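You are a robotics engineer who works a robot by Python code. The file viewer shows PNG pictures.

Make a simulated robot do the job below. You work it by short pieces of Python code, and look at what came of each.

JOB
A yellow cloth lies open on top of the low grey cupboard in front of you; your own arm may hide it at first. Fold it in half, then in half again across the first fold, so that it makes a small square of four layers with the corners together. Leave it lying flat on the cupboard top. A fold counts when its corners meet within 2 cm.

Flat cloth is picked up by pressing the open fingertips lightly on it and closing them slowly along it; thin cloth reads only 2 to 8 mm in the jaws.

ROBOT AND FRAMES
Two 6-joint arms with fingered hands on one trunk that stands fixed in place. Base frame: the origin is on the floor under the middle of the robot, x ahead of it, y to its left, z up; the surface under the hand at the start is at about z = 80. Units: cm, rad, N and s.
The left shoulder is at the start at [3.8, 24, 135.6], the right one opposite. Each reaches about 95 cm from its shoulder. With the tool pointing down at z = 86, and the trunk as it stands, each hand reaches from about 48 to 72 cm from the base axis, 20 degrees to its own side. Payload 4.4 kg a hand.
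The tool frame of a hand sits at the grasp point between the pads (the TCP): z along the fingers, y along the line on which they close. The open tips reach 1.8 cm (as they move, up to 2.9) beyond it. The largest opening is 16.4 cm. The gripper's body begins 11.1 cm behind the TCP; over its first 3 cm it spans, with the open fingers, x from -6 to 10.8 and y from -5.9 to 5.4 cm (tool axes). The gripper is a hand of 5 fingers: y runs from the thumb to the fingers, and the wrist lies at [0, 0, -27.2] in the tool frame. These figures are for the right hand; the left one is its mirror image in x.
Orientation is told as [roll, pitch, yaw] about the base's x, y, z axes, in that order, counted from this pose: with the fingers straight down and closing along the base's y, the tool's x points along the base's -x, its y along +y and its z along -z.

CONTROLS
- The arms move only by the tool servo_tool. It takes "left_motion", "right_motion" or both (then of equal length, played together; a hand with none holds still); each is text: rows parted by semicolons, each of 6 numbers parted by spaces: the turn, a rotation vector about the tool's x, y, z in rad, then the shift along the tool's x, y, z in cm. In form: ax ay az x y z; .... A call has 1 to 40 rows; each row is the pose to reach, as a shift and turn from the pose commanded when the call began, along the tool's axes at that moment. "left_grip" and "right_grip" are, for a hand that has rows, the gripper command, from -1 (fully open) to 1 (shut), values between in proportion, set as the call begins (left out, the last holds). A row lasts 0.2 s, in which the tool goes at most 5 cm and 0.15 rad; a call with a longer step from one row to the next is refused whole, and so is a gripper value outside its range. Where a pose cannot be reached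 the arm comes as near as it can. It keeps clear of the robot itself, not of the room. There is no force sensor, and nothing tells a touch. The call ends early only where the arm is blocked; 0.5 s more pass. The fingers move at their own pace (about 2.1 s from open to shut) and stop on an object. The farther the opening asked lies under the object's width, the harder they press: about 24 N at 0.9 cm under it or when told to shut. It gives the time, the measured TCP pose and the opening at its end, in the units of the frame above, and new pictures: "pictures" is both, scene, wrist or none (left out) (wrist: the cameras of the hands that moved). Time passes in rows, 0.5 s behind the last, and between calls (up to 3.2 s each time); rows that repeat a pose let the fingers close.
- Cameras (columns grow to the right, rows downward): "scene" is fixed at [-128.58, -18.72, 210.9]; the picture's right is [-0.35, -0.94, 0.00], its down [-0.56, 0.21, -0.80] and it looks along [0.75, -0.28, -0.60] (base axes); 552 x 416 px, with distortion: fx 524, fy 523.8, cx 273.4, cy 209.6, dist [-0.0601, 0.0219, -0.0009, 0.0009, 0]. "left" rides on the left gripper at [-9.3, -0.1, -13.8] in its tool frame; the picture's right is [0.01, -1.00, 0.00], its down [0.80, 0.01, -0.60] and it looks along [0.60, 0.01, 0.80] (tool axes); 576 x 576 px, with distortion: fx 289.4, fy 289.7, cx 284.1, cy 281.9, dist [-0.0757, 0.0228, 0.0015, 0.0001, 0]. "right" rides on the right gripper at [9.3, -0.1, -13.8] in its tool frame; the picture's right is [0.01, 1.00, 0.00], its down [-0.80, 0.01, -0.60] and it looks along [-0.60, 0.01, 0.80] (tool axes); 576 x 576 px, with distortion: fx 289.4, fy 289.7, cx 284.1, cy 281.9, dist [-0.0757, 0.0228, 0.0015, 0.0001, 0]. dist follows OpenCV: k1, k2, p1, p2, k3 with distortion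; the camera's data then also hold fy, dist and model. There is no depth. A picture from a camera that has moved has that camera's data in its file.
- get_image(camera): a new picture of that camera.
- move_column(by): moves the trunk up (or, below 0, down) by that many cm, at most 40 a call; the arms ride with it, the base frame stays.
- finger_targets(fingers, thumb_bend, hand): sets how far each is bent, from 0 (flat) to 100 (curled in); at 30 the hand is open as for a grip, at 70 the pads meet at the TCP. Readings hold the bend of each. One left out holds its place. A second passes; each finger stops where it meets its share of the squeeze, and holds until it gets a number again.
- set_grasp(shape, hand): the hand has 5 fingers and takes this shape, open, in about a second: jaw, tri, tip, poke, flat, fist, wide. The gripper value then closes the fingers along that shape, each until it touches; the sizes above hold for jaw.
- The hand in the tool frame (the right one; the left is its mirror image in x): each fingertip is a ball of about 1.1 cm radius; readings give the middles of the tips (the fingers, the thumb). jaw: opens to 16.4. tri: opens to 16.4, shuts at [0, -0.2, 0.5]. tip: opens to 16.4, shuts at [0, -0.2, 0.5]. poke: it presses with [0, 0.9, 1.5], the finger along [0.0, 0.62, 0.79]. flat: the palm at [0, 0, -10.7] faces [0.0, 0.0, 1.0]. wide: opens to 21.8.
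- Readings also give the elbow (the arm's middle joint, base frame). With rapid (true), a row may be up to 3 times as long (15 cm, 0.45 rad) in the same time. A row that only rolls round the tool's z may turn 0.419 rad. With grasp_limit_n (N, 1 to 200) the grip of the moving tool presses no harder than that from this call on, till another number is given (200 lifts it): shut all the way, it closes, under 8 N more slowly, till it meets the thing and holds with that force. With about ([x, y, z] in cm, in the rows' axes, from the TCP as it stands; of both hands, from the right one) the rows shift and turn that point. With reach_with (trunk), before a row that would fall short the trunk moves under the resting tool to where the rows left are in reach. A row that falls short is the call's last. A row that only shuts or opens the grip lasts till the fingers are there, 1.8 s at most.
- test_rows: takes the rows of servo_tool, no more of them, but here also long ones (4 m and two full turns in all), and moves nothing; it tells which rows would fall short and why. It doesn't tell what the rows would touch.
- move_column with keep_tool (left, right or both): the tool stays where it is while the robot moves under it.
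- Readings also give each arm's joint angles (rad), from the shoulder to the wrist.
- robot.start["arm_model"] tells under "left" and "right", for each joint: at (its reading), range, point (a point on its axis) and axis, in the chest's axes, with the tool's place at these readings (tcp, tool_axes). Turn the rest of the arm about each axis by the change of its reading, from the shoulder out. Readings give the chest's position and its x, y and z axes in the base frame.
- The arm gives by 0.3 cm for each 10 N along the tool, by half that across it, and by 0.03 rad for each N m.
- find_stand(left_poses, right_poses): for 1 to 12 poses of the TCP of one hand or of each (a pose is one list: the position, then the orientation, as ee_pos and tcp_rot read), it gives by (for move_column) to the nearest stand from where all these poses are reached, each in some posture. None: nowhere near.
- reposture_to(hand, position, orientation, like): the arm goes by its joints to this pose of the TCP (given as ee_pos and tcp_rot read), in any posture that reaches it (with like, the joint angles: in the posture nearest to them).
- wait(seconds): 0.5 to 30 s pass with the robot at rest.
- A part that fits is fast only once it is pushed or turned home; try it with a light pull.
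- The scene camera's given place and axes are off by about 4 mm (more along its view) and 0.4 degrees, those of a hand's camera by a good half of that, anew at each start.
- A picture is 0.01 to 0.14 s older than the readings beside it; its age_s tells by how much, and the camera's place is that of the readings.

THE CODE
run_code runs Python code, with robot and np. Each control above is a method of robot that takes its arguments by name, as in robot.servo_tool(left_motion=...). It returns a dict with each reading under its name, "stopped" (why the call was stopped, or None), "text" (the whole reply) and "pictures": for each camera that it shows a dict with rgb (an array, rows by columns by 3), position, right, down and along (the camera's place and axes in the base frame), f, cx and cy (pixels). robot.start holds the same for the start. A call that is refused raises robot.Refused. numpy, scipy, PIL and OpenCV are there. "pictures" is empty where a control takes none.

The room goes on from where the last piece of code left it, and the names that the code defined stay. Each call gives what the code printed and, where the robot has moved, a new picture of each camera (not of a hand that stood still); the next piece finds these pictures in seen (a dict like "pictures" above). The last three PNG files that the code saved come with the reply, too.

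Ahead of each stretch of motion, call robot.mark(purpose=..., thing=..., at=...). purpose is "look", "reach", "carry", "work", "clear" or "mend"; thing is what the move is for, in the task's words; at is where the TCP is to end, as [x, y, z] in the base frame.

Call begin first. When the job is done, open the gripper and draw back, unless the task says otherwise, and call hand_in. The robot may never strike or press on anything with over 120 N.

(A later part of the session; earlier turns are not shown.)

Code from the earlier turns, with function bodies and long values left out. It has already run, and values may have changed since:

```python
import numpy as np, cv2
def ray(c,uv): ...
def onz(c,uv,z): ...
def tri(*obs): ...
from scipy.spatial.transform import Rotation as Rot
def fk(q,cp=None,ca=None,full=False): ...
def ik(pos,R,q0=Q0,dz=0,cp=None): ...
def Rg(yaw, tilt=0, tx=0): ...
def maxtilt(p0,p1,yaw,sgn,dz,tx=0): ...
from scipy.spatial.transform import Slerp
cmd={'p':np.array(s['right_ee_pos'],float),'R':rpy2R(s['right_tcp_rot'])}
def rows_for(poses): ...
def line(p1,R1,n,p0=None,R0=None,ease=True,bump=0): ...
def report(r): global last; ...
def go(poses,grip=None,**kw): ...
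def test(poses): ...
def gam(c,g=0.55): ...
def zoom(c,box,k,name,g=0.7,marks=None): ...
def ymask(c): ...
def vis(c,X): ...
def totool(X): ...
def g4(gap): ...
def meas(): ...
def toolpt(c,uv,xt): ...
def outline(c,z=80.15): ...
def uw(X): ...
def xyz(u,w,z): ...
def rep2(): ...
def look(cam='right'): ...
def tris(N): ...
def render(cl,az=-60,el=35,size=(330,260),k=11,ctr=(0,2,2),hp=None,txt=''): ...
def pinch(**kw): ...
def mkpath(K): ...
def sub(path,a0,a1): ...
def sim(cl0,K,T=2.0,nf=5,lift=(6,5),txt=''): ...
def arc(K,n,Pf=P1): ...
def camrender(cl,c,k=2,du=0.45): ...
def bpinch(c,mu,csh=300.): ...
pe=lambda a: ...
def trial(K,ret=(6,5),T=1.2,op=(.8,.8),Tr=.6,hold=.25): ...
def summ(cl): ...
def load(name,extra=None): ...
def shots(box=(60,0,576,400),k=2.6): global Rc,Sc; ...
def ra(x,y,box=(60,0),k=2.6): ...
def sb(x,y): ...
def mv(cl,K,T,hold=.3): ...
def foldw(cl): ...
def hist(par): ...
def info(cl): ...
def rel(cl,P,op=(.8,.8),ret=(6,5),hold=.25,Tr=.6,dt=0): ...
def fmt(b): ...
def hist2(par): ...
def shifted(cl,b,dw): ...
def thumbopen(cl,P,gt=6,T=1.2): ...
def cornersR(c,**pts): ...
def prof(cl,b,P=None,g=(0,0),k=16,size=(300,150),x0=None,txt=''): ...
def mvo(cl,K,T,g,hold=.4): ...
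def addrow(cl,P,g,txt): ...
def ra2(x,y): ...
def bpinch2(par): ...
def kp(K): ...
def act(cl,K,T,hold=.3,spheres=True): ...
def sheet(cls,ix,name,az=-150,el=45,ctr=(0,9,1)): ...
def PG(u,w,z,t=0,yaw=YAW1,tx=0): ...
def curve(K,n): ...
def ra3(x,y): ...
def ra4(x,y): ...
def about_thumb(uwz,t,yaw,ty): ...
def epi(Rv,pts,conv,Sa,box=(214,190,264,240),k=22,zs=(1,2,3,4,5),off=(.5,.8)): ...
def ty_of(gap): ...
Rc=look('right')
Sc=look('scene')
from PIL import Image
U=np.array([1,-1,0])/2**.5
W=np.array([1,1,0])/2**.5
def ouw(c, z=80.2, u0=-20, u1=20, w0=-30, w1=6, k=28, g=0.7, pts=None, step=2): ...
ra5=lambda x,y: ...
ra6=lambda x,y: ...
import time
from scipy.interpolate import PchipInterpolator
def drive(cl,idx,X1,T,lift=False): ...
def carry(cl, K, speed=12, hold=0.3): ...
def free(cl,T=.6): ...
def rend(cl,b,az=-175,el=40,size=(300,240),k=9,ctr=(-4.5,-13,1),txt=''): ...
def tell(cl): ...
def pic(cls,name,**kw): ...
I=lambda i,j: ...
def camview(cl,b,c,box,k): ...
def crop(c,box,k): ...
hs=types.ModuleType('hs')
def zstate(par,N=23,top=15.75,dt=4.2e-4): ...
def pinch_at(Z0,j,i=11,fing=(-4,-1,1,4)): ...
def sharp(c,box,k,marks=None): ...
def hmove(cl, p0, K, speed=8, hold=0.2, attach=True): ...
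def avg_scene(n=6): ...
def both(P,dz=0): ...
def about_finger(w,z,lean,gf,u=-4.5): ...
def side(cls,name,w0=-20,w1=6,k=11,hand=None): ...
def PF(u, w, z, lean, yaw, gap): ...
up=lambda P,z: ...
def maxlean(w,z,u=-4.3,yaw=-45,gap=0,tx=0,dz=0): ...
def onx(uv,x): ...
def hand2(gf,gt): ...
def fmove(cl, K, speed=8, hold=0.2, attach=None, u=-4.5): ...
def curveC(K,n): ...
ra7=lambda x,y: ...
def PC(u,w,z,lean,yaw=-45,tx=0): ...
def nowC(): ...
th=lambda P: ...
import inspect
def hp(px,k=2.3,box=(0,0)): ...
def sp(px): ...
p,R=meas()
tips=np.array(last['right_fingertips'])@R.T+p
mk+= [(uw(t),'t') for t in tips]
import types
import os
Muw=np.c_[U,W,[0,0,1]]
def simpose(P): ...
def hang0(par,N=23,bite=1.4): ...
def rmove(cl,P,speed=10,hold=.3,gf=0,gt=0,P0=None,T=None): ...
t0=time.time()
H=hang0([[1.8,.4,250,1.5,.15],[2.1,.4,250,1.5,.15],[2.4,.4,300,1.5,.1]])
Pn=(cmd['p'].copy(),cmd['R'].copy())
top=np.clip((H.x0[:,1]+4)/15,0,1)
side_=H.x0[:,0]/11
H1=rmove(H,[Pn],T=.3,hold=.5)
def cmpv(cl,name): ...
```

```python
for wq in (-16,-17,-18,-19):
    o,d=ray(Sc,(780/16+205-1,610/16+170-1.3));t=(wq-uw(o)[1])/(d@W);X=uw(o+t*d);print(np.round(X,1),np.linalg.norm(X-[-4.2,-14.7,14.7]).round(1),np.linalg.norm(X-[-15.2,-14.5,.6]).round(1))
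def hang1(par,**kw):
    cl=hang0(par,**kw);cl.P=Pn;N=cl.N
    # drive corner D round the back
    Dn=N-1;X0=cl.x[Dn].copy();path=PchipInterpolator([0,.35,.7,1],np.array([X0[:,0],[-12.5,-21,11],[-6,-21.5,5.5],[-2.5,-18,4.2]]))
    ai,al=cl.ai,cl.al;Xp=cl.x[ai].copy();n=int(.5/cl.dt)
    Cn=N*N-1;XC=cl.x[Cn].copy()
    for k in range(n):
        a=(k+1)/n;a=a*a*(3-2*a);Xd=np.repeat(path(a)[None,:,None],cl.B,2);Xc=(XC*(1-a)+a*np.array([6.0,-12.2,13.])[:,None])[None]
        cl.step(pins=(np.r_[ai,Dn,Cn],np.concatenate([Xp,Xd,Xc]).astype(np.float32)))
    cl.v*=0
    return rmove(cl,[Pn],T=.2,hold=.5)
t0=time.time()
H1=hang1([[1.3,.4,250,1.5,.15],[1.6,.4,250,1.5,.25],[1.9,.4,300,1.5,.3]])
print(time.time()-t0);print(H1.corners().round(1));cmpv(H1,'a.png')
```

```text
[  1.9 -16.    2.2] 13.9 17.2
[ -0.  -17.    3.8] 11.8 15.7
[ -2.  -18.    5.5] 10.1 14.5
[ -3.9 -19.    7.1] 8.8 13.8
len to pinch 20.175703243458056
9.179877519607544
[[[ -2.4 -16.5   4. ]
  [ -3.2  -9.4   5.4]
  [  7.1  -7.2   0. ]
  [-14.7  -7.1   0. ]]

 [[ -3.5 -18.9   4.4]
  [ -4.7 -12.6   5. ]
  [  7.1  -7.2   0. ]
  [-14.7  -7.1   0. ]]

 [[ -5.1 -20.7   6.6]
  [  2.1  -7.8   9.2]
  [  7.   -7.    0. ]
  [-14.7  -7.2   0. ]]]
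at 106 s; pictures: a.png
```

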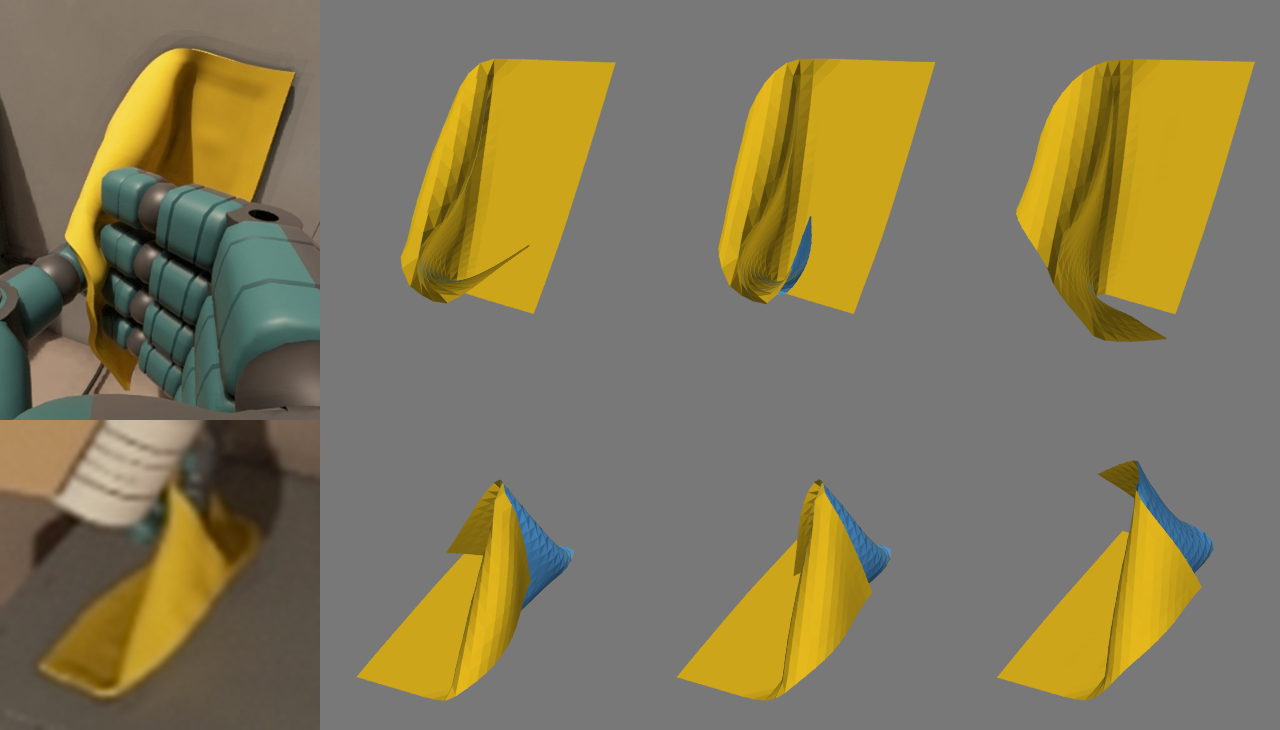

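```python
t0=time.time()
H1=hang1([[1.7,.4,250,1.5,.25],[1.9,.4,250,1.5,.25],[2.1,.4,300,1.5,.3]])
def kC(K0,*K): return curveC([K0]+list(K),12)
def C6(w,z,l,u=-4.2,yaw=-44,tx=1): return (u,w,z,l,yaw,tx)
k0=C6(-13.9,12.7,24)
S1=rmove(H1,kC(k0,C6(-18,11.2,30),C6(-20,9,34)),speed=10,hold=.15)
S2=rmove(S1,kC(C6(-20,9,34),C6(-21.5,6.5,36),C6(-22,4.8,38)),speed=8,hold=.15)
S3=rmove(S2,kC(C6(-22,4.8,38),C6(-23.5,3.2,38)),speed=8,hold=.15)
print(time.time()-t0)
for S in (H1,S1,S2,S3): print(S.corners()[:,:2].round(1).tolist())
pic([H1,S1,S2,S3],'a.png',az=-150,el=30,ctr=(-4.5,-17,3),size=(380,270),k=10)
```

```text
len to pinch 20.175703243458056
26.465233325958252
[[[-3.799999952316284, -19.399999618530273, 4.5], [-4.400000095367432, -12.600000381469727, 4.900000095367432]], [[-4.900000095367432, -21.0, 5.300000190734863], [2.5, -7.599999904632568, 9.399999618530273]], [[-5.0, -20.5, 6.5], [-3.200000047683716, -10.199999809265137, 5.199999809265137]]]
[[[-5.5, -24.200000762939453, 0.5], [-0.20000000298023224, -16.0, 1.5]], [[-6.199999809265137, -25.200000762939453, 1.0], [4.199999809265137, -14.600000381469727, 5.800000190734863]], [[-11.199999809265137, -26.899999618530273, 5.800000190734863], [1.0, -14.699999809265137, 2.700000047683716]]]
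[[[-6.199999809265137, -24.0, 0.0], [3.0999999046325684, -16.799999237060547, 0.20000000298023224]], [[-9.800000190734863, -26.600000381469727, 0.0], [5.5, -18.299999237060547, 1.7999999523162842]], [[-14.100000381469727, -26.299999237060547, 5.099999904632568], [4.5, -17.5, 1.0]]]
[[[-6.400000095367432, -23.899999618530273, 0.0], [3.9000000953674316, -18.399999618530273, 0.20000000298023224]], [[-13.899999618530273, -28.100000381469727, 2.799999952316284], [5.900000095367432, -20.200000762939453, 1.600000023841858]], [[-14.199999809265137, -27.600000381469727, 3.299999952316284], [4.800000190734863, -18.899999618530273, 1.399999976158142]]]
at 106 s; pictures: a.png
```

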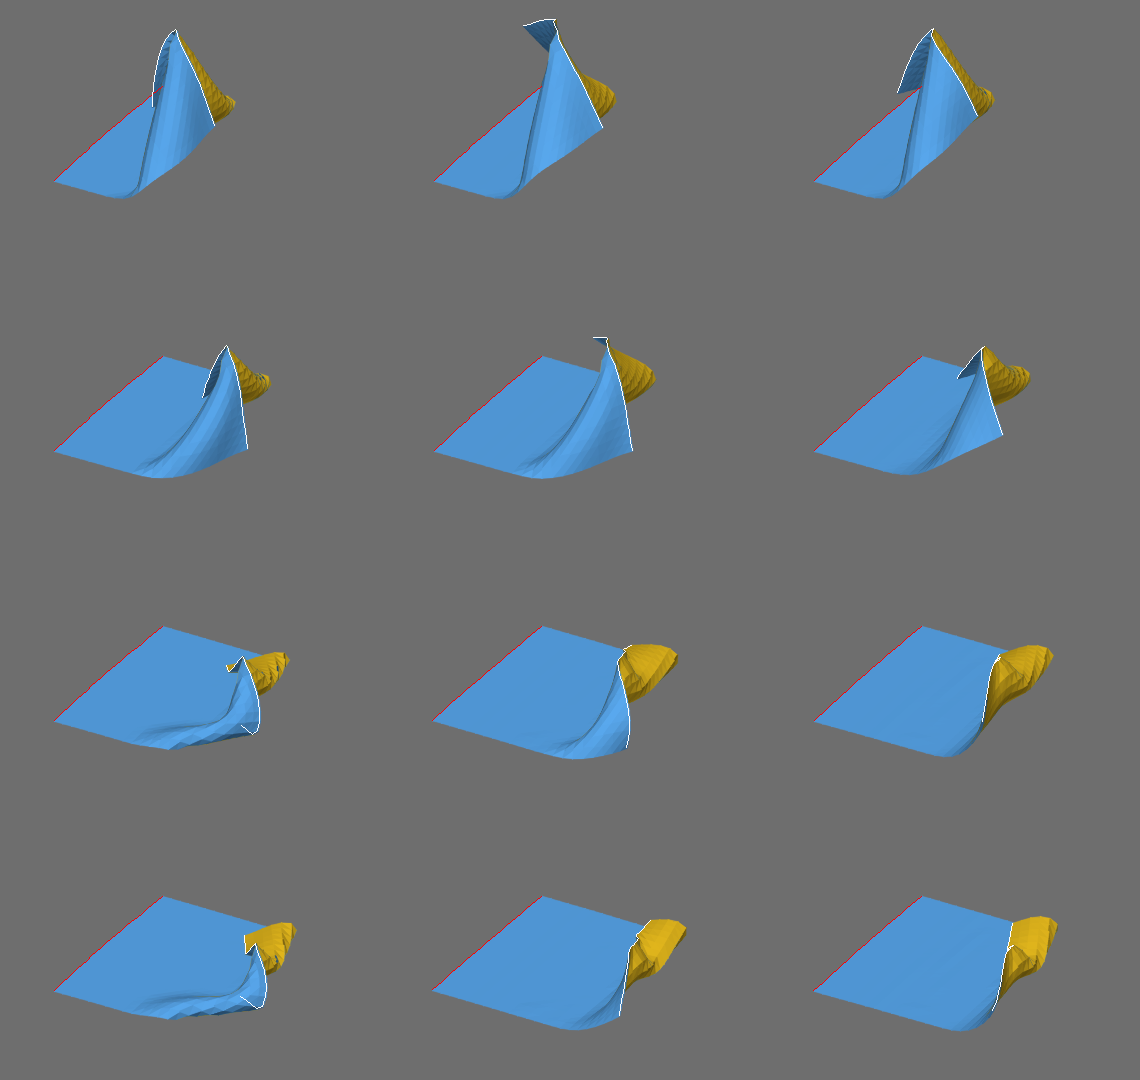

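```python
def mkp(P0,P,gf=0,gt=0):
    S=[simpose(x) for x in [P0]+list(P)];ps=np.array([x[0] for x in S]);tt=np.linspace(0,1,len(S));sl=Slerp(tt,Rot.from_matrix([x[1] for x in S]));fp=PchipInterpolator(tt,ps)
    g=lambda v,a:v if np.ndim(v)==0 else v[0]+(v[1]-v[0])*a
    return lambda a:(fp(a),sl(min(a,1)).as_matrix(),g(gf,a),g(gt,a))
def bmove(cl,Ks,T,hold=.15,gf=0,gt=0):
    cl=cl.take(range(cl.B));paths=[mkp(PC(*K[0]),curveC(K,12),gf,gt) for K in Ks]
    hs.run(cl,paths,T)
    if hold: hs.run(cl,[(lambda f:(lambda a:f(1)))(f) for f in paths],hold)
    return cl
def cs(S): 
    for b,c in enumerate(S.corners()): print(b,'D',np.round(c[0].astype(float),1),'C',np.round(c[1].astype(float),1),'B',np.round(c[2].astype(float),1),'A',np.round(c[3].astype(float),1))
t0=time.time()
H17=H1.take([0]*6)
Ka=[[k0,C6(-19,11,30),C6(-22.5,8.6,34)],
    [k0,C6(-15,10.5,30),C6(-16,8.3,34)],
    [k0,C6(-18,11.2,30,yaw=-60),C6(-20,9,34,yaw=-78)],
    [k0,C6(-18,11.2,30,u=-3.5),C6(-20,8.6,34,u=-2)],
    [k0,C6(-18,11.2,30,u=-5.5),C6(-20,9,34,u=-6.5)],
    [k0,C6(-18,11.2,30,tx=-10),C6(-20,9,34,tx=-20)]]
Kb=[[Ka[0][-1],C6(-22,6.5,36),C6(-21,4.5,38)],
    [Ka[1][-1],C6(-17.5,6,36),C6(-20,4,38)],
    [Ka[2][-1],C6(-21.5,6.5,36,yaw=-78),C6(-22,4.5,38,yaw=-78)],
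    [Ka[3][-1],C6(-20.5,6.2,36,u=-.5),C6(-21,4,38,u=-1)],
    [Ka[4][-1],C6(-21,6.5,36,u=-4),C6(-21,4,38,u=-2)],
    [Ka[5][-1],C6(-21.5,6.5,36,tx=-20),C6(-22,5,38,tx=-20)]]
T1=bmove(H17,Ka,.8);T2=bmove(T1,Kb,.7);print(time.time()-t0);cs(T1);cs(T2)
pic([T1,T2],'a.png',az=-150,el=30,ctr=(-4.5,-18,3),size=(260,230),k=8)
```

```text
18.786523818969727
0 D [ -5.8 -25.5   0. ] C [  0.4 -18.    1.5] B [ 7.1 -8.1  0. ] A [-14.6  -7.5   0. ]
1 D [ -5.3 -20.9   0.2] C [  0.3 -12.8   0.4] B [ 7.1 -7.1  0. ] A [-14.7  -7.2   0. ]
2 D [ -6.9 -24.8   1.1] C [  0.6 -16.6   2.7] B [ 7.1 -7.4  0. ] A [-14.7  -7.2   0. ]
3 D [ -3.2 -22.9  -0. ] C [  4.4 -16.6   1.5] B [ 7.1 -7.1  0. ] A [-14.7  -7.4   0. ]
4 D [ -7.9 -24.4   0.5] C [ -3.5 -16.1   1.3] B [ 7.1 -8.4  0. ] A [-14.6  -6.7   0. ]
5 D [ -5.2 -24.    0.4] C [ -1.1 -16.2   1.4] B [ 7.1 -7.1  0. ] A [-14.7  -7.2   0. ]
0 D [ -6.1 -25.1   0. ] C [  4.2 -17.3   0.2] B [ 7.1 -8.1  0. ] A [-14.6  -7.5   0. ]
1 D [ -6.7 -21.7   0. ] C [  1.4 -13.7   0.2] B [ 7.1 -7.1  0. ] A [-14.7  -7.2   0. ]
2 D [ -8.2 -24.4   0. ] C [  4.8 -20.    0.6] B [ 7.1 -7.4  0. ] A [-14.6  -7.    0. ]
3 D [ -3.6 -22.7   0. ] C [  8.9 -20.4   0.8] B [ 7.  -6.4  0. ] A [-14.7  -8.2   0. ]
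4 D [ -7.2 -23.3   0. ] C [  3.7 -15.9   0.2] B [ 7.  -7.1  0. ] A [-14.8  -7.7   0. ]
5 D [ -6.  -23.9   0. ] C [  1.9 -16.    0.2] B [ 7.1 -7.1  0. ] A [-14.7  -7.2   0. ]
at 106 s; pictures: a.png
```

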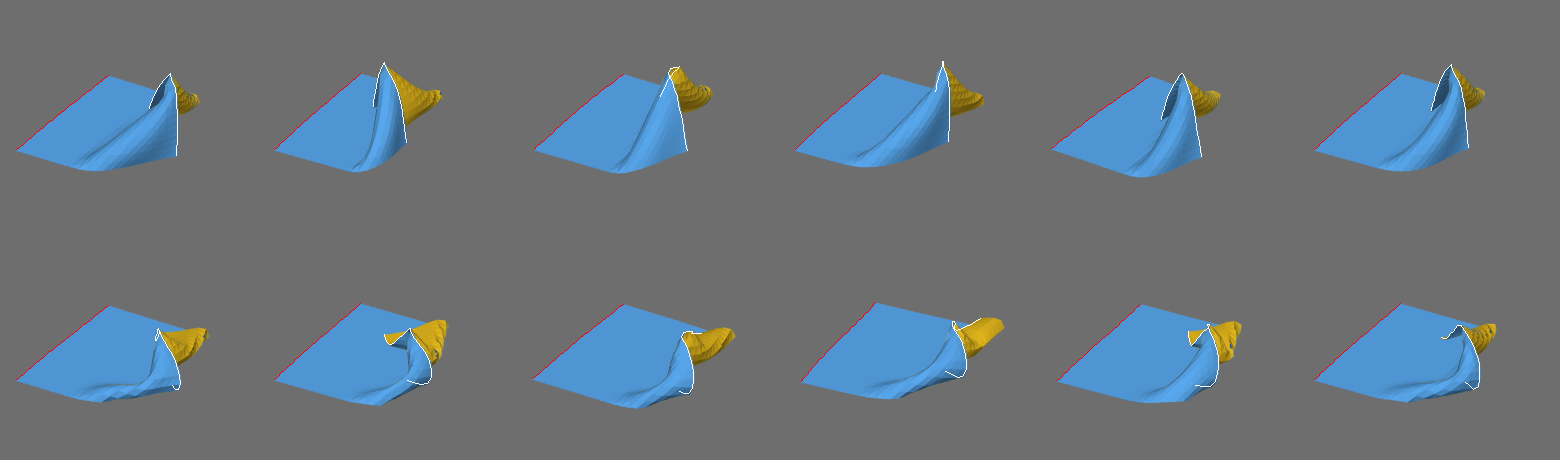

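```python
t0=time.time()
Ka=[[k0,C6(-18.5,11.5,30,yaw=-60,u=-5.5),C6(-21.5,9,34,yaw=-78,u=-6.5)]]*3+[[k0,C6(-18.5,11.5,30,yaw=-60,u=-4.2),C6(-22,8.8,34,yaw=-78,u=-4.2)]]*3
Kb=[[Ka[0][-1],C6(-19.5,7.6,36,yaw=-78,u=-4),C6(-18,5.5,38,yaw=-78,u=-1.5)],
    [Ka[0][-1],C6(-20.5,7.6,36,yaw=-78,u=-3.5),C6(-19.5,4.5,38,yaw=-78,u=0)],
    [Ka[0][-1],C6(-18.5,7.6,36,yaw=-78,u=-5),C6(-16,4.5,38,yaw=-78,u=-3.5)],
    [Ka[3][-1],C6(-19,7.6,36,yaw=-78,u=-3),C6(-17,5,38,yaw=-78,u=-2)],
    [Ka[3][-1],C6(-18,7.6,36,yaw=-78,u=-4),C6(-15,4.5,38,yaw=-78,u=-3.5)],
    [Ka[3][-1],C6(-20.5,7.6,36,yaw=-78,u=-1.5),C6(-19.5,4.5,38,yaw=-78,u=1.5)]]
Kc=[[k[-1],C6(-21,3.6,38,yaw=-70,u=-3),C6(-23.5,3.2,38,yaw=-60)] for k in Kb]
T1=bmove(H17,Ka,.8);T2=bmove(T1,Kb,.7);T3=bmove(T2,Kc,.7);print(time.time()-t0);cs(T1);cs(T2);cs(T3)
pic([T1,T2,T3],'a.png',az=-150,el=35,ctr=(-4.5,-18,3),size=(260,230),k=8)
F0=S3.take([1,1,1,2,2,2]);e0=C6(-23.5,3.2,38)
Kf=[[e0,C6(-19,4.5,38),C6(-15,5,34)],[e0,C6(-19.5,6.5,38),C6(-15,7.5,34)],[e0,C6(-19,3.2,38),C6(-15,3.4,34)]]*2
Kg=[[k[-1],C6(-11,(k[-1][2]+2.2)/2+.6,30),C6(-7.6,2.2,26)] for k in Kf]
F1=bmove(F0,Kf,.9);F2=bmove(F1,Kg,.9);cs(F1);cs(F2);print(time.time()-t0)
pic([F1,F2],'b.png',az=-150,el=35,ctr=(-4.5,-15,3),size=(260,230),k=8)
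```

```text
30.78579878807068
0 D [ -9.8 -25.7   0.9] C [ -0.8 -18.3   2.8] B [  7.  -10.1   0. ] A [-14.5  -6.3   0. ]
1 D [ -9.8 -25.7   0.9] C [ -0.8 -18.3   2.8] B [  7.  -10.1   0. ] A [-14.5  -6.3   0. ]
2 D [ -9.8 -25.7   0.9] C [ -0.8 -18.3   2.8] B [  7.  -10.1   0. ] A [-14.5  -6.3   0. ]
3 D [ -6.8 -25.6   0.4] C [  4.2 -19.    4.6] B [ 7.2 -8.3  0. ] A [-14.6  -7.1   0. ]
4 D [ -6.8 -25.6   0.4] C [  4.2 -19.    4.6] B [ 7.2 -8.3  0. ] A [-14.6  -7.1   0. ]
5 D [ -6.8 -25.6   0.4] C [  4.2 -19.    4.6] B [ 7.2 -8.3  0. ] A [-14.6  -7.1   0. ]
0 D [ -7.6 -23.8   0. ] C [  5.6 -20.1   0.2] B [  7. -10.   0.] A [-14.5  -6.2   0. ]
1 D [ -7.1 -25.1   0. ] C [  5.9 -28.6   2.1] B [ 7.  -9.8  0. ] A [-14.5  -6.4   0. ]
2 D [ -9.2 -23.2   0. ] C [  3.8 -16.7   0.2] B [  7. -10.   0.] A [-14.4  -6.1   0. ]
3 D [ -6.4 -24.4   0. ] C [  6.6 -17.9   0.2] B [ 7.2 -8.2  0. ] A [-14.6  -7.    0. ]
4 D [ -8.1 -22.9   0. ] C [  3.2 -15.7   0.2] B [ 7.2 -8.3  0. ] A [-14.5  -6.9   0. ]
5 D [ -4.7 -25.7   0. ] C [  7.7 -28.4   1.8] B [ 7.1 -7.8  0. ] A [-14.6  -7.5   0. ]
0 D [-12.6 -27.9   0. ] C [  5.  -21.4   0.9] B [ 7.  -9.8  0. ] A [-14.5  -6.5   0. ]
1 D [-12.6 -28.   -0. ] C [  4.3 -30.9   0.9] B [ 7.  -9.6  0. ] A [-14.6  -6.5   0. ]
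2 D [-12.7 -27.7   0. ] C [  2.7 -18.    1.9] B [  7. -10.   0.] A [-14.5  -6.3   0. ]
3 D [-12.5 -28.6   0. ] C [  5.5 -21.9   1.1] B [ 7.2 -8.2  0. ] A [-14.6  -7.    0. ]
4 D [-12.6 -28.4   0. ] C [  5.5 -21.2   0.5] B [ 7.2 -8.2  0. ] A [-14.5  -6.9   0. ]
5 D [-12.5 -28.9   0. ] C [  6.4 -28.1   3. ] B [ 7.1 -7.8  0. ] A [-14.6  -7.4   0. ]
0 D [-13.5 -13.9   2. ] C [  5.1 -11.7   1. ] B [ 7.1 -7.1  0. ] A [-14.7  -7.    0. ]
1 D [-11.3 -12.5   3.3] C [  4.4 -10.7   3.2] B [ 7.1 -7.1  0. ] A [-14.7  -7.    0. ]
2 D [-13.7 -14.6   0.4] C [  5.7 -12.    0.2] B [ 7.1 -7.1  0. ] A [-14.7  -7.    0. ]
3 D [-13.8 -14.2   2.3] C [  4.9 -12.4   0.2] B [ 7. -7.  0.] A [-14.7  -7.2   0. ]
4 D [-12.4 -13.    3.8] C [  2.5 -12.4   0.2] B [ 7. -7.  0.] A [-14.7  -7.2   0. ]
5 D [-13.8 -15.1   0.6] C [  5.5 -12.4   0.2] B [ 7. -7.  0.] A [-14.7  -7.2   0. ]
0 D [-14.2  -6.8   0.2] C [ 6.  -4.9  0. ] B [ 7.  -6.8  0. ] A [-14.7  -6.9   0. ]
1 D [-14.2  -6.7   0.4] C [ 6.  -4.9  0. ] B [ 7.1 -6.9  0. ] A [-14.7  -6.9   0. ]
2 D [-14.2  -6.8   0.3] C [ 6.  -4.9  0. ] B [ 7.  -6.7  0. ] A [-14.7  -6.9   0. ]
3 D [-14.3  -7.1   0.2] C [ 6.1 -6.7  0.2] B [ 7.  -6.7  0. ] A [-14.7  -7.2   0. ]
4 D [-14.2  -6.6   0.3] C [ 3.4 -9.8  0.2] B [ 7.  -6.9  0. ] A [-14.7  -7.1   0. ]
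5 D [-14.3  -7.2   0.2] C [ 6.1 -6.6  0.2] B [ 7.  -6.6  0. ] A [-14.7  -7.1   0. ]
57.27655076980591
at 106 s; pictures: a.png, b.png
```

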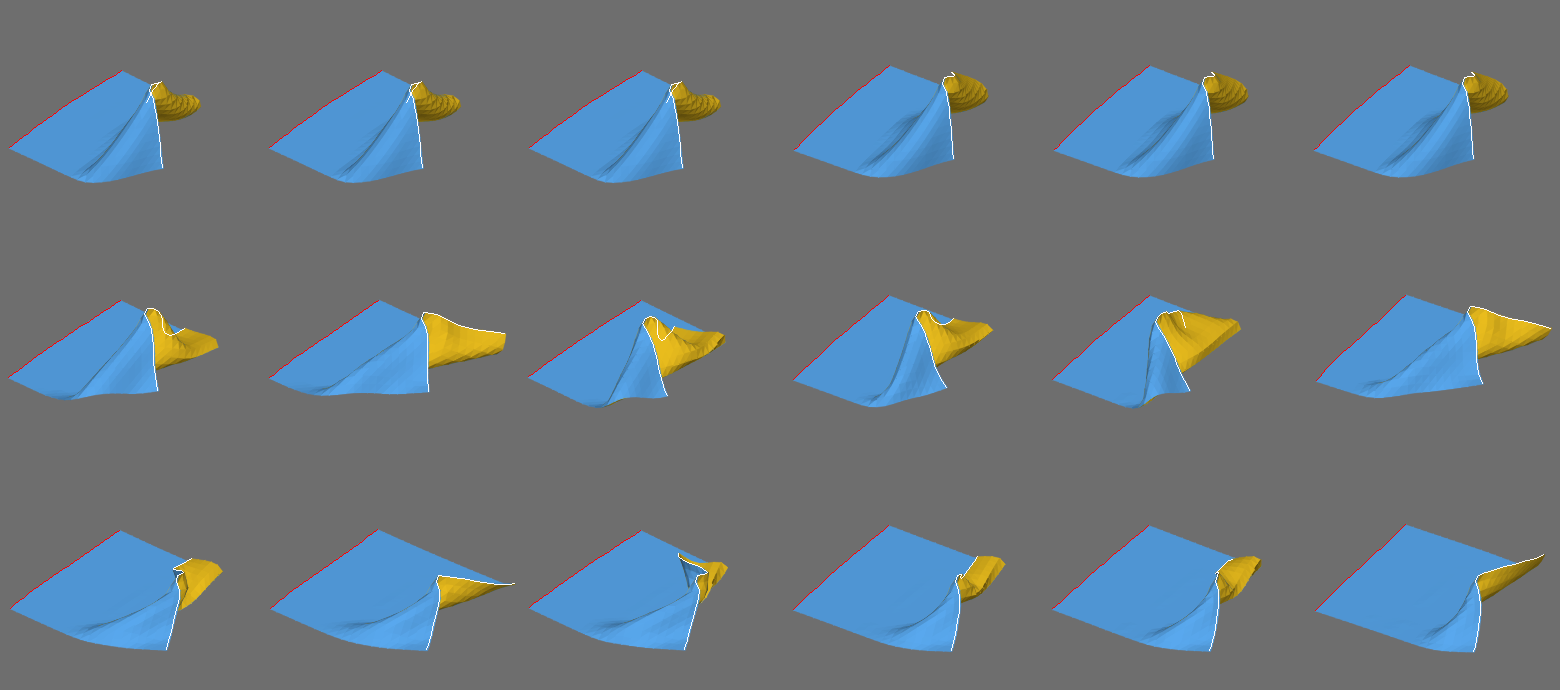

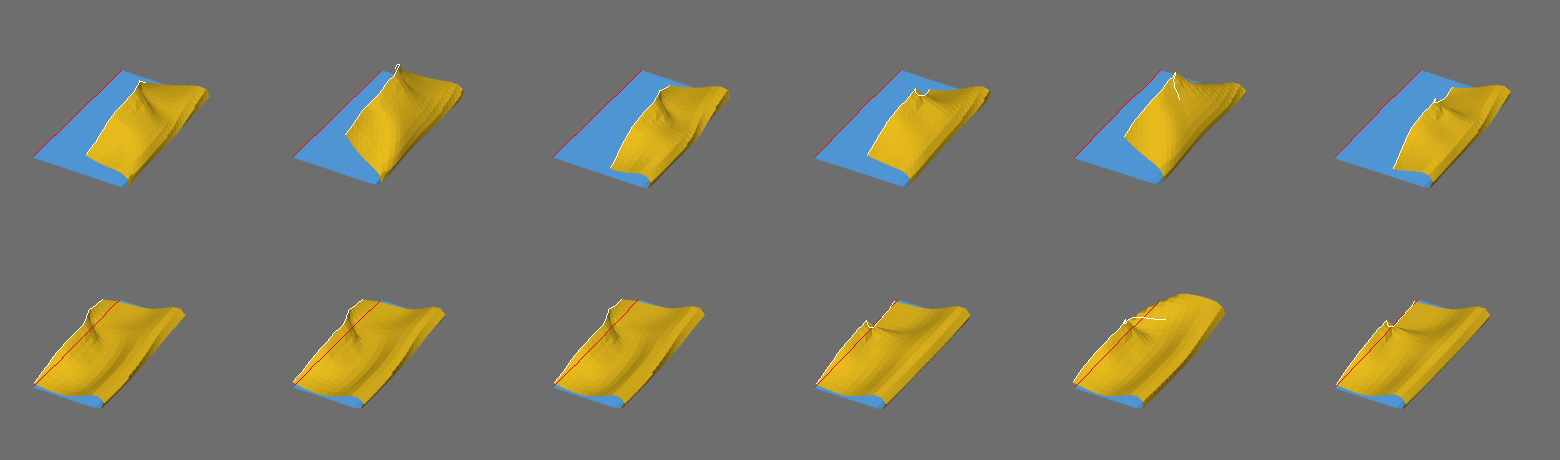

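```python
qn=np.array(last['right_joint angles'])
def mxl(w,z,u=-4.2,yaw=-45,tx=0):
    best=None;why=''
    for l in range(0,70,1):
        p,R=PC(u,w,z,l,yaw,tx);q,e=ik(p,R,qn,0)
        if e>.02 or q[4]<-2.84 or q[5]>1.99 or q[6]>2.9: why='q5' if q[4]<-2.83 else 'q6' if q[5]>1.98 else 'q7' if q[6]>2.89 else 'e';break
        best=l
    return best,why
for w,z in [(-18.5,11.5),(-22,8.8),(-19,7.6),(-17,5),(-23.5,3.2),(-19,3.5),(-15,3.6),(-11,3.2),(-7.6,2.2)]:
    print(w,z,[(y,tx,mxl(w,z,yaw=y,tx=tx)) for y,tx in ((-44,1),(-44,-6),(-60,1),(-60,-8),(-75,1),(-75,-10))])
```

```text
-18.5 11.5 [(-44, 1, (35, 'q6')), (-44, -6, (38, 'q5')), (-60, 1, (30, 'q6')), (-60, -8, (34, 'q6')), (-75, 1, (28, 'q6')), (-75, -10, (30, 'q6'))]
-22 8.8 [(-44, 1, (40, 'q5')), (-44, -6, (39, 'q5')), (-60, 1, (41, 'q5')), (-60, -8, (39, 'q5')), (-75, 1, (41, 'q5')), (-75, -10, (40, 'q5'))]
-19 7.6 [(-44, 1, (37, 'q5')), (-44, -6, (36, 'q5')), (-60, 1, (38, 'q5')), (-60, -8, (36, 'q5')), (-75, 1, (40, 'q5')), (-75, -10, (37, 'q5'))]
-17 5 [(-44, 1, (34, 'q5')), (-44, -6, (33, 'q5')), (-60, 1, (36, 'q5')), (-60, -8, (33, 'q5')), (-75, 1, (37, 'q5')), (-75, -10, (34, 'q5'))]
-23.5 3.2 [(-44, 1, (37, 'q5')), (-44, -6, (36, 'q5')), (-60, 1, (38, 'q5')), (-60, -8, (36, 'q5')), (-75, 1, (38, 'q5')), (-75, -10, (37, 'q5'))]
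-19 3.5 [(-44, 1, (34, 'q5')), (-44, -6, (33, 'q5')), (-60, 1, (36, 'q5')), (-60, -8, (34, 'q5')), (-75, 1, (37, 'q5')), (-75, -10, (34, 'q5'))]
-15 3.6 [(-44, 1, (32, 'q5')), (-44, -6, (30, 'q5')), (-60, 1, (34, 'q5')), (-60, -8, (31, 'q5')), (-75, 1, (36, 'q5')), (-75, -10, (32, 'q5'))]
-11 3.2 [(-44, 1, (29, 'q5')), (-44, -6, (27, 'q5')), (-60, 1, (31, 'q5')), (-60, -8, (27, 'q5')), (-75, 1, (34, 'q5')), (-75, -10, (28, 'q5'))]
-7.6 2.2 [(-44, 1, (26, 'q5')), (-44, -6, (24, 'q5')), (-60, 1, (28, 'q5')), (-60, -8, (24, 'q5')), (-75, 1, (31, 'q5')), (-75, -10, (25, 'q5'))]
at 106 s; pictures: none, as the robot has not moved
```

```python
t0=time.time()
HS=hang1([[1.4,.4,250,1.5,.25],[1.55,.6,250,1.5,.3],[1.7,.6,180,1.5,.3]])
HS6=HS.take([0,1,2,0,1,2])
a1=[k0,C6(-18.5,11.5,28,yaw=-58),C6(-22,8.8,36,yaw=-72)]
a2=[k0,C6(-18.5,11.5,30,yaw=-46),C6(-22,8.8,36,yaw=-50)]
b1=[a1[-1],C6(-19,7.6,36,yaw=-72,u=-3),C6(-17,4.8,35,yaw=-72,u=-2)]
b2=[a2[-1],C6(-19,7.6,36,yaw=-50,u=-3),C6(-17,4.8,33,yaw=-50,u=-2)]
c1=[b1[-1],C6(-20.5,3.4,36,yaw=-68,u=-2.6),C6(-23.5,3.0,36,yaw=-58)]
c2=[b2[-1],C6(-20.5,3.4,34,yaw=-50,u=-2.6),C6(-23.5,3.0,36,yaw=-50)]
T1=bmove(HS6,[a1]*3+[a2]*3,.8);T2=bmove(T1,[b1]*3+[b2]*3,.7);T3=bmove(T2,[c1]*3+[c2]*3,.7)
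d=lambda c:[c[-1],C6(-19,3.8,33,yaw=-50),C6(-15,4,31,yaw=-46)]
T4=bmove(T3,[d(c1)]*3+[d(c2)]*3,.8);T5=bmove(T4,[[d(c1)[-1],C6(-11,3.5,28),C6(-7.6,2.2,25)]]*6,.8)
print(time.time()-t0)
for T in (T1,T2,T3,T5): cs(T)
pic([T1,T2,T3,T4,T5],'a.png',az=-150,el=35,ctr=(-4.5,-17,3),size=(260,210),k=8)
```

```text
len to pinch 20.175703243458056
67.76752352714539
0 D [ -6.1 -24.9   0.3] C [  6.4 -22.5   6.7] B [ 7.2 -8.4  0. ] A [-14.6  -7.1   0. ]
1 D [ -6.4 -25.3   0.5] C [  2.2 -18.4   3. ] B [ 7.2 -7.8  0. ] A [-14.7  -7.1   0. ]
2 D [ -6.3 -25.3   0.3] C [ -0.3 -26.8   1. ] B [ 7.1 -7.7  0. ] A [-14.7  -7.2   0. ]
3 D [ -5.5 -25.    0.3] C [  5.2 -18.2   6.6] B [ 7.1 -7.8  0. ] A [-14.7  -7.2   0. ]
4 D [ -5.8 -25.3   0.3] C [  3.5 -17.    4.4] B [ 7.1 -7.4  0. ] A [-14.7  -7.2   0. ]
5 D [ -5.5 -24.9   0.2] C [  2.3 -27.8   2.8] B [ 7.1 -7.4  0. ] A [-14.7  -7.2   0. ]
0 D [ -5.5 -23.5   0. ] C [  8.4 -18.8   2. ] B [ 7.2 -8.2  0. ] A [-14.6  -7.    0. ]
1 D [ -5.6 -23.6  -0. ] C [  4.7 -17.1   0.2] B [ 7.2 -7.7  0. ] A [-14.7  -7.1   0. ]
2 D [ -6.2 -24.7  -0. ] C [  7.5 -20.4   1.5] B [ 7.1 -7.7  0. ] A [-14.7  -7.2   0. ]
3 D [ -5.  -23.7  -0. ] C [  8.  -16.5   1.3] B [ 7.1 -7.7  0. ] A [-14.6  -7.2   0. ]
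4 D [ -4.9 -23.7   0. ] C [  5.5 -16.1   0.2] B [ 7.1 -7.4  0. ] A [-14.7  -7.2   0. ]
5 D [ -6. -25.   0.] C [  7.6 -19.6   0.3] B [ 7.1 -7.4  0. ] A [-14.7  -7.2   0. ]
0 D [ -6.2 -23.3   0. ] C [  6.6 -23.1   1.8] B [ 7.2 -8.2  0. ] A [-14.6  -7.    0. ]
1 D [ -6.4 -23.7   0. ] C [  5.  -19.9   0.2] B [ 7.2 -7.7  0. ] A [-14.7  -7.1   0. ]
2 D [-12.4 -28.7   0. ] C [  5.8 -29.    1.5] B [ 7.1 -7.6  0. ] A [-14.7  -7.2   0. ]
3 D [ -6.  -23.5   0. ] C [  6.2 -21.4   0.9] B [ 7.1 -7.6  0. ] A [-14.6  -7.2   0. ]
4 D [ -5.7 -23.7  -0. ] C [  4.2 -18.6   0.2] B [ 7.1 -7.4  0. ] A [-14.7  -7.2   0. ]
5 D [-12.2 -28.8   0.1] C [  6.  -28.7   1.7] B [ 7.1 -7.3  0. ] A [-14.7  -7.2   0. ]
0 D [ -8.7 -17.2   1.3] C [ 6.4 -5.7  0.3] B [ 7.1 -7.   0. ] A [-14.6  -6.9   0. ]
1 D [-14.2  -6.7   0.5] C [  6.2 -11.1   0.2] B [ 7.1 -7.6  0. ] A [-14.6  -6.9   0. ]
2 D [ -9.6 -17.    1.7] C [ 6.9 -9.2  0.2] B [ 7.1 -7.5  0. ] A [-14.7  -7.1   0. ]
3 D [ -8.  -16.9   1.4] C [ 6.3 -5.3  0.5] B [ 7.  -6.5  0. ] A [-14.7  -7.1   0. ]
4 D [-14.3  -7.2   0.3] C [  6.3 -10.    0.3] B [ 7.1 -7.3  0. ] A [-14.6  -7.    0. ]
5 D [-11.  -15.8   2.6] C [ 6.8 -8.8  0.2] B [ 7.1 -7.3  0. ] A [-14.7  -7.1   0. ]
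at 106 s; pictures: a.png
```

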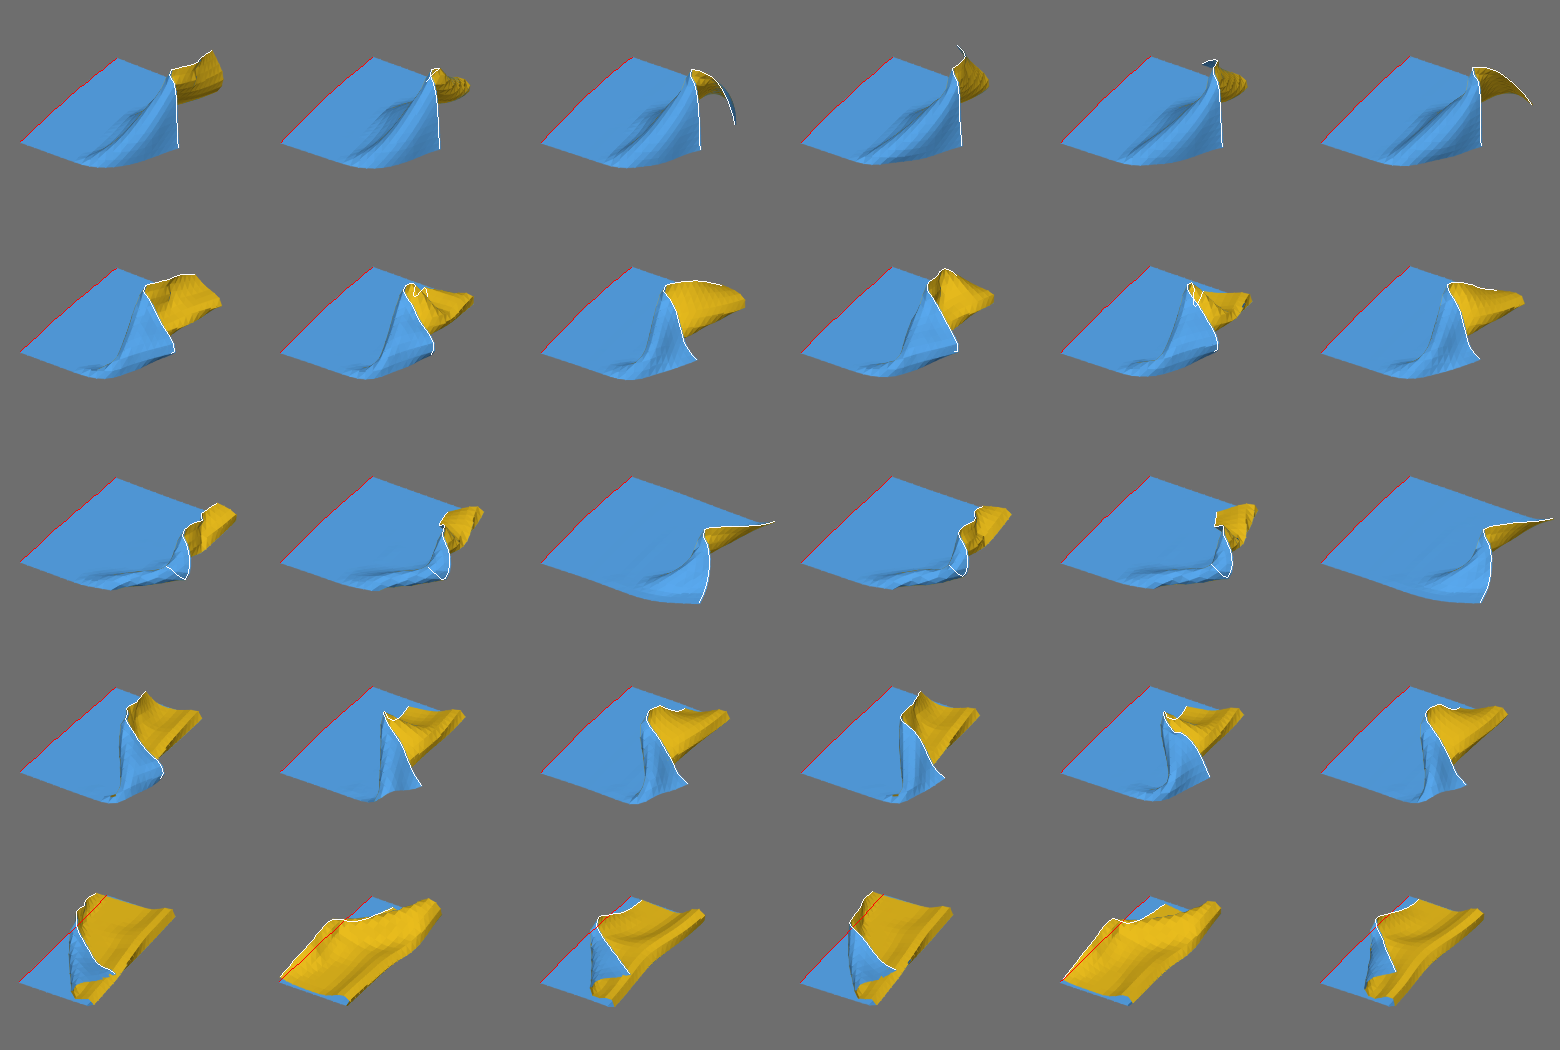

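```python
def scoop0(par,N=23,bite=1.7):
    par=np.array(par,float);cl=hs.BC(par[:,0],par[:,1],par[:,2],N=N,dt=4.2e-4);cl.mcc=par[:,3].astype(np.float32);cl.nl=np.ones(len(par),np.float32);cl.kf=par[:,4].astype(np.float32)
    P=PC(-4.2,.95,1.9,20,-45,0);p,R=simpose(P);c=p+R@np.array([0,-.35,.42]);zt=R[:,2]
    pts=np.array([(c-3*zt)[1:],c[1:],(c+1.0*zt)[1:],[c[1]-1.4,0],[-30,0]]);d=np.r_[0,np.cumsum(np.linalg.norm(np.diff(pts,axis=0),axis=1))]
    sv=3-bite+(21.7/2-cl.x0[:,1]);X=np.c_[cl.x0[:,0]-4.2,np.interp(sv,d,pts[:,0]),np.interp(sv,d,pts[:,1])]
    cl.x=np.repeat(X[:,:,None],cl.B,2).astype(np.float32)
    cl.attach([11*N+j for j in (N-2,N-3)],np.tile(p,(cl.B,1)),np.tile(R,(cl.B,1,1)));cl.P=P
    return rmove(cl,[P],T=.1,hold=.3)
t0=time.time()
G0=scoop0([[1.4,.4,250,1.5,.25],[1.55,.6,250,1.5,.3],[1.7,.6,180,1.5,.3]]);cs(G0)
G6=G0.take([0,1,2,0,1,2])
def C5(w,z,l): return (-4.2,w,z,l,-45,0)
a1=[C5(.95,1.9,20),C5(-.3,3.2,-15),C5(-2.5,4.2,-40)];a2=[C5(.95,1.9,20),C5(-.5,4.5,-10),C5(-3,7,-35)]
b1=[a1[-1],C5(-6,4.8,-45),C5(-10,5,-45)];b2=[a2[-1],C5(-6.5,8.6,-45),C5(-10.5,8.8,-45)]
c1=[b1[-1],C5(-14.5,4.4,-45),C5(-17.8,3.4,-45)];c2=[b2[-1],C5(-15,6.6,-45),C5(-17.8,3.4,-45)]
T1=bmove(G6,[a1]*3+[a2]*3,.7);T2=bmove(T1,[b1]*3+[b2]*3,.8);T3=bmove(T2,[c1]*3+[c2]*3,.8);print(time.time()-t0)
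for T in (T1,T2,T3): cs(T)
pic([G6,T1,T2,T3],'a.png',az=150,el=35,ctr=(-4.5,-10,3),size=(260,210),k=8)
```

```text
0 D [-14.5   2.5   0.1] C [6.1 2.5 0.1] B [  6.7 -19.2   0. ] A [-15.1 -19.2   0. ]
1 D [-14.5   2.5   0. ] C [6.1 2.5 0. ] B [  6.7 -19.3   0. ] A [-15.1 -19.3   0. ]
2 D [-14.5   2.5   0.1] C [6.1 2.5 0.1] B [  6.7 -19.3   0. ] A [-15.1 -19.3   0. ]
35.29417562484741
0 D [-13.9  -6.7   0.2] C [ 5.5 -6.7  0.2] B [  6.7 -19.3   0. ] A [-15.1 -19.3   0. ]
1 D [-14.3  -6.1   0.2] C [ 5.9 -6.1  0.2] B [  6.7 -19.3   0. ] A [-15.1 -19.3   0. ]
2 D [-14.9  -2.4   4. ] C [ 6.5 -2.4  4. ] B [  6.7 -19.3   0. ] A [-15.1 -19.3   0. ]
3 D [-13.7  -7.    2.7] C [ 5.3 -7.   2.7] B [  6.7 -19.2   0. ] A [-15.1 -19.2   0. ]
4 D [-14.5  -6.8   3.5] C [ 6.1 -6.8  3.5] B [  6.7 -19.3   0. ] A [-15.1 -19.3   0. ]
5 D [-14.9  -3.7   4.9] C [ 6.5 -3.7  4.9] B [  6.7 -19.3   0. ] A [-15.1 -19.3   0. ]
0 D [-13.8  -9.5   0.2] C [  5.6 -10.4   0.2] B [  6.7 -19.3   0. ] A [-15.1 -19.3   0. ]
1 D [-14.1 -10.9   0.2] C [  5.7 -11.1   0.2] B [  6.7 -19.3   0. ] A [-15.1 -19.3   0. ]
2 D [-14.1 -11.5   0.2] C [  5.7 -11.6   0.2] B [  6.7 -19.3   0. ] A [-15.1 -19.3   0. ]
3 D [ -9.5 -10.9   0.2] C [  1.1 -10.8   0.2] B [  6.7 -19.2   0. ] A [-15.1 -19.2   0. ]
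4 D [-10.5 -11.9   0.2] C [  2.1 -12.    0.2] B [  6.7 -19.3   0. ] A [-15.1 -19.3   0. ]
5 D [-10.1 -11.5   0.2] C [  1.7 -11.6   0.2] B [  6.7 -19.3   0. ] A [-15.1 -19.3   0. ]
0 D [-10.9 -12.9   0.2] C [  2.5 -13.1   0.2] B [  6.6 -19.4   0. ] A [-15.1 -19.4   0. ]
1 D [-12.4 -14.9   0.3] C [  4.2 -15.2   0.3] B [  6.6 -19.3   0. ] A [-15.1 -19.3   0. ]
2 D [-13.9 -16.    0.2] C [  5.7 -16.4   0.2] B [  6.7 -19.3   0. ] A [-15.1 -19.3   0. ]
3 D [ -7.9 -11.7   0.2] C [ -0.6 -11.7   0.2] B [  6.7 -19.2   0. ] A [-15.1 -19.3   0. ]
4 D [ -8.7 -12.5   0.2] C [  0.3 -12.5   0.2] B [  6.7 -19.3   0. ] A [-15.1 -19.3   0. ]
5 D [ -9.3 -12.3   0.3] C [  0.8 -12.3   0.3] B [  6.7 -19.3   0. ] A [-15.1 -19.3   0. ]
at 106 s; pictures: a.png
```

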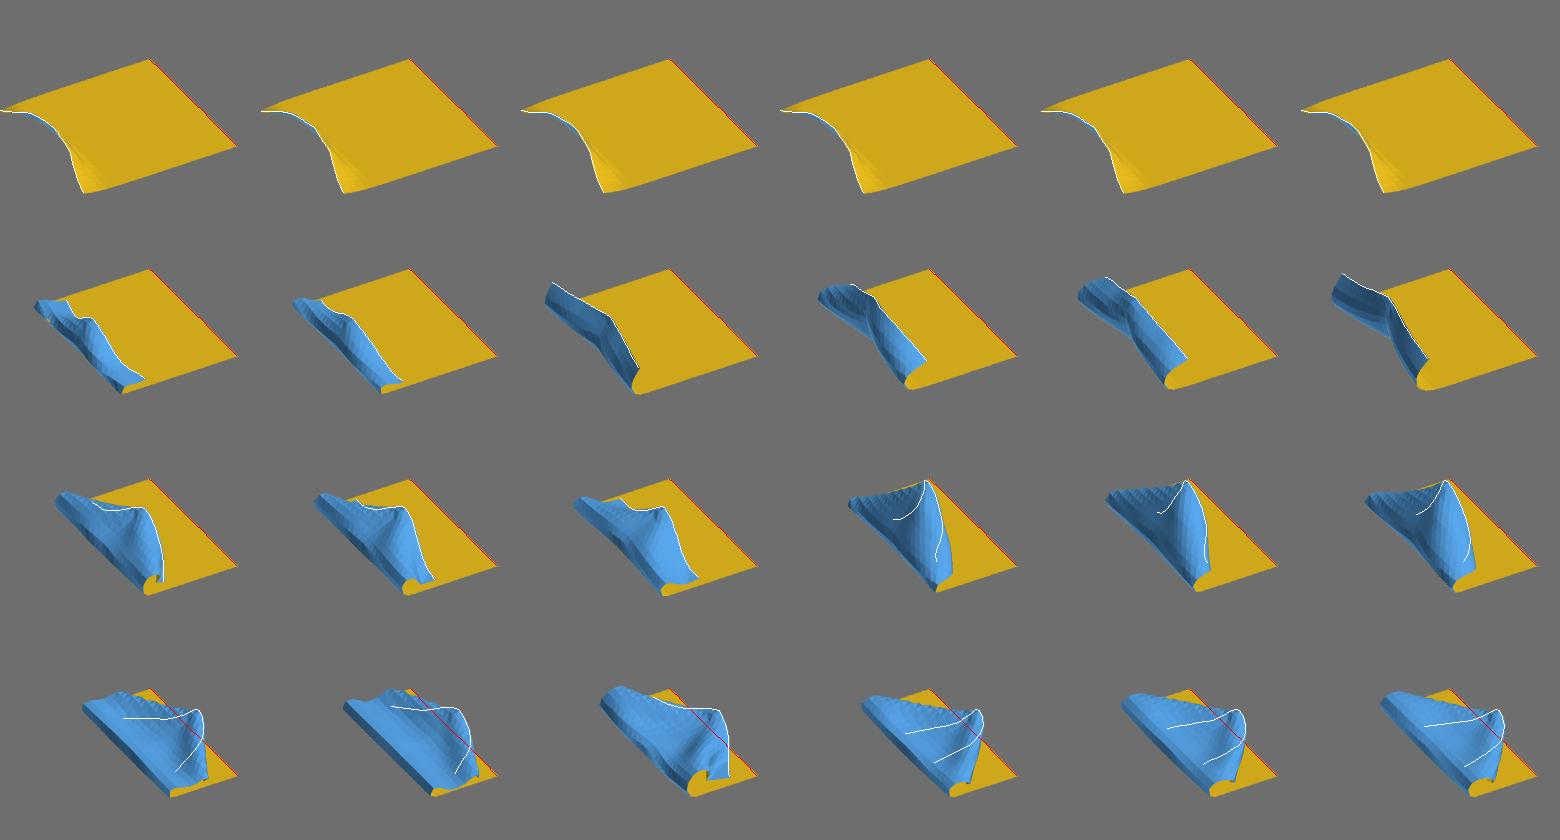

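```python
t0=time.time()
# opened soft state, corner D flat behind, corner C forward
Ta=bmove(H1.take([0]),[[k0,C6(-18.5,11.5,28,yaw=-58),C6(-22,8.8,36,yaw=-72)]],.8)
Ta=bmove(Ta,[[C6(-22,8.8,36,yaw=-72),C6(-19,7.6,36,yaw=-72,u=-3),C6(-17,4.8,35,yaw=-72,u=-2)]],.7)
e0=C6(-23.5,3.0,36,yaw=-58)
Ta=bmove(Ta,[[C6(-17,4.8,35,yaw=-72,u=-2),C6(-20.5,3.4,36,yaw=-68,u=-2.6),e0]],.7);cs(Ta)
Ob=Ta.take([0]*7)
def setc(cl,c):
    c=np.broadcast_to(np.array(c,float),(cl.B,));cl.kb=(cl.kb*(c/cl.c)**3).astype(np.float32);cl.c=c.copy();return cl
setc(Ob,1.5)
V1=[[e0,C6(-21.5,2.4,35,yaw=-76),C6(-19,2.3,35,yaw=-78)],
    [e0,C6(-22,3.3,35,yaw=-58,u=-6),C6(-19,3.6,34,yaw=-55,u=-7)],
    [e0,C6(-25.3,2.0,37,yaw=-58),C6(-22,2.0,35,yaw=-58),C6(-19,2.2,34,yaw=-55)],
    [e0,C6(-22,4.5,35,yaw=-60,tx=15),C6(-19,4.5,34,yaw=-60,tx=15)],
    [e0,C6(-22,5.5,35,yaw=-76,u=-6),C6(-19,6.5,35,yaw=-78,u=-7)],
    [e0,C6(-21.5,3.2,35,yaw=-76,u=-6),C6(-19,3.2,35,yaw=-78,u=-7)],
    [e0,C6(-21.5,3.5,34,yaw=-50),C6(-19,3.8,33,yaw=-46)]]
V2=[[k[-1],C6(-15,min(k[-1][2],5),31,yaw=k[-1][4]*.7-13,u=k[-1][0],tx=k[-1][5]*.6),C6(-12,3,29,yaw=-50,u=k[-1][0]*.5-2.1)] for k in V1]
T1=bmove(Ob,V1,.8);T2=bmove(T1,V2,.8);print(time.time()-t0);cs(T1);cs(T2)
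pic([T1,T2],'a.png',az=-150,el=35,ctr=(-4.5,-17,3),size=(225,210),k=7.5)
```

```text
0 D [-12.6 -28.7   0. ] C [  5.4 -20.8   0.7] B [ 7.2 -8.   0. ] A [-14.6  -7.    0. ]
35.07825040817261
0 D [-11.3 -26.4   0. ] C [  5.7 -18.7   0.2] B [ 7.2 -8.   0. ] A [-14.6  -6.9   0. ]
1 D [-12.9 -27.   -0. ] C [  1.6 -14.6   0.2] B [ 7.2 -8.2  0. ] A [-14.5  -6.5   0. ]
2 D [-11.1 -26.6   0. ] C [  5.8 -17.    0.2] B [ 6.  -4.8  0. ] A [-15.7  -6.    0. ]
3 D [ -9.7 -26.5  -0. ] C [  5.  -17.2   0.2] B [ 7.2 -8.   0. ] A [-14.6  -7.    0. ]
4 D [-11.2 -25.3   0. ] C [ -1.4 -15.6   0.2] B [ 7.2 -8.7  0. ] A [-14.5  -6.7   0. ]
5 D [-14.4 -25.7   0. ] C [  2.7 -18.1   0.2] B [ 7.2 -9.   0. ] A [-14.2  -5.2   0. ]
6 D [ -9.8 -26.9   0. ] C [  5.6 -18.1   0.2] B [ 7.2 -8.   0. ] A [-14.6  -7.    0. ]
0 D [-13.8 -10.2   0.4] C [  5.9 -10.7   0.2] B [ 7.2 -8.   0. ] A [-14.5  -6.8   0. ]
1 D [-12.9 -19.7   1.1] C [  2.7 -10.7   0.2] B [ 7.2 -8.2  0. ] A [-14.4  -6.4   0. ]
2 D [-10.  -20.5   0. ] C [  5.8 -10.3   0.2] B [ 6.  -4.7  0. ] A [-15.7  -5.9   0. ]
3 D [ -8.8 -21.2   0. ] C [  5.7 -11.6   0.2] B [ 7.2 -8.   0. ] A [-14.6  -6.9   0. ]
4 D [-12.  -20.2   0.2] C [ -1.3 -14.4   0.2] B [ 7.2 -8.5  0. ] A [-14.4  -6.5   0. ]
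5 D [-12.7 -18.5   1.3] C [  3.6 -11.4   0.2] B [ 7.2 -9.   0. ] A [-14.2  -5.2   0. ]
6 D [ -8.8 -21.2   0. ] C [  5.8 -14.8   0.2] B [ 7.2 -7.9  0. ] A [-14.6  -6.9   0. ]
at 106 s; pictures: a.png
```

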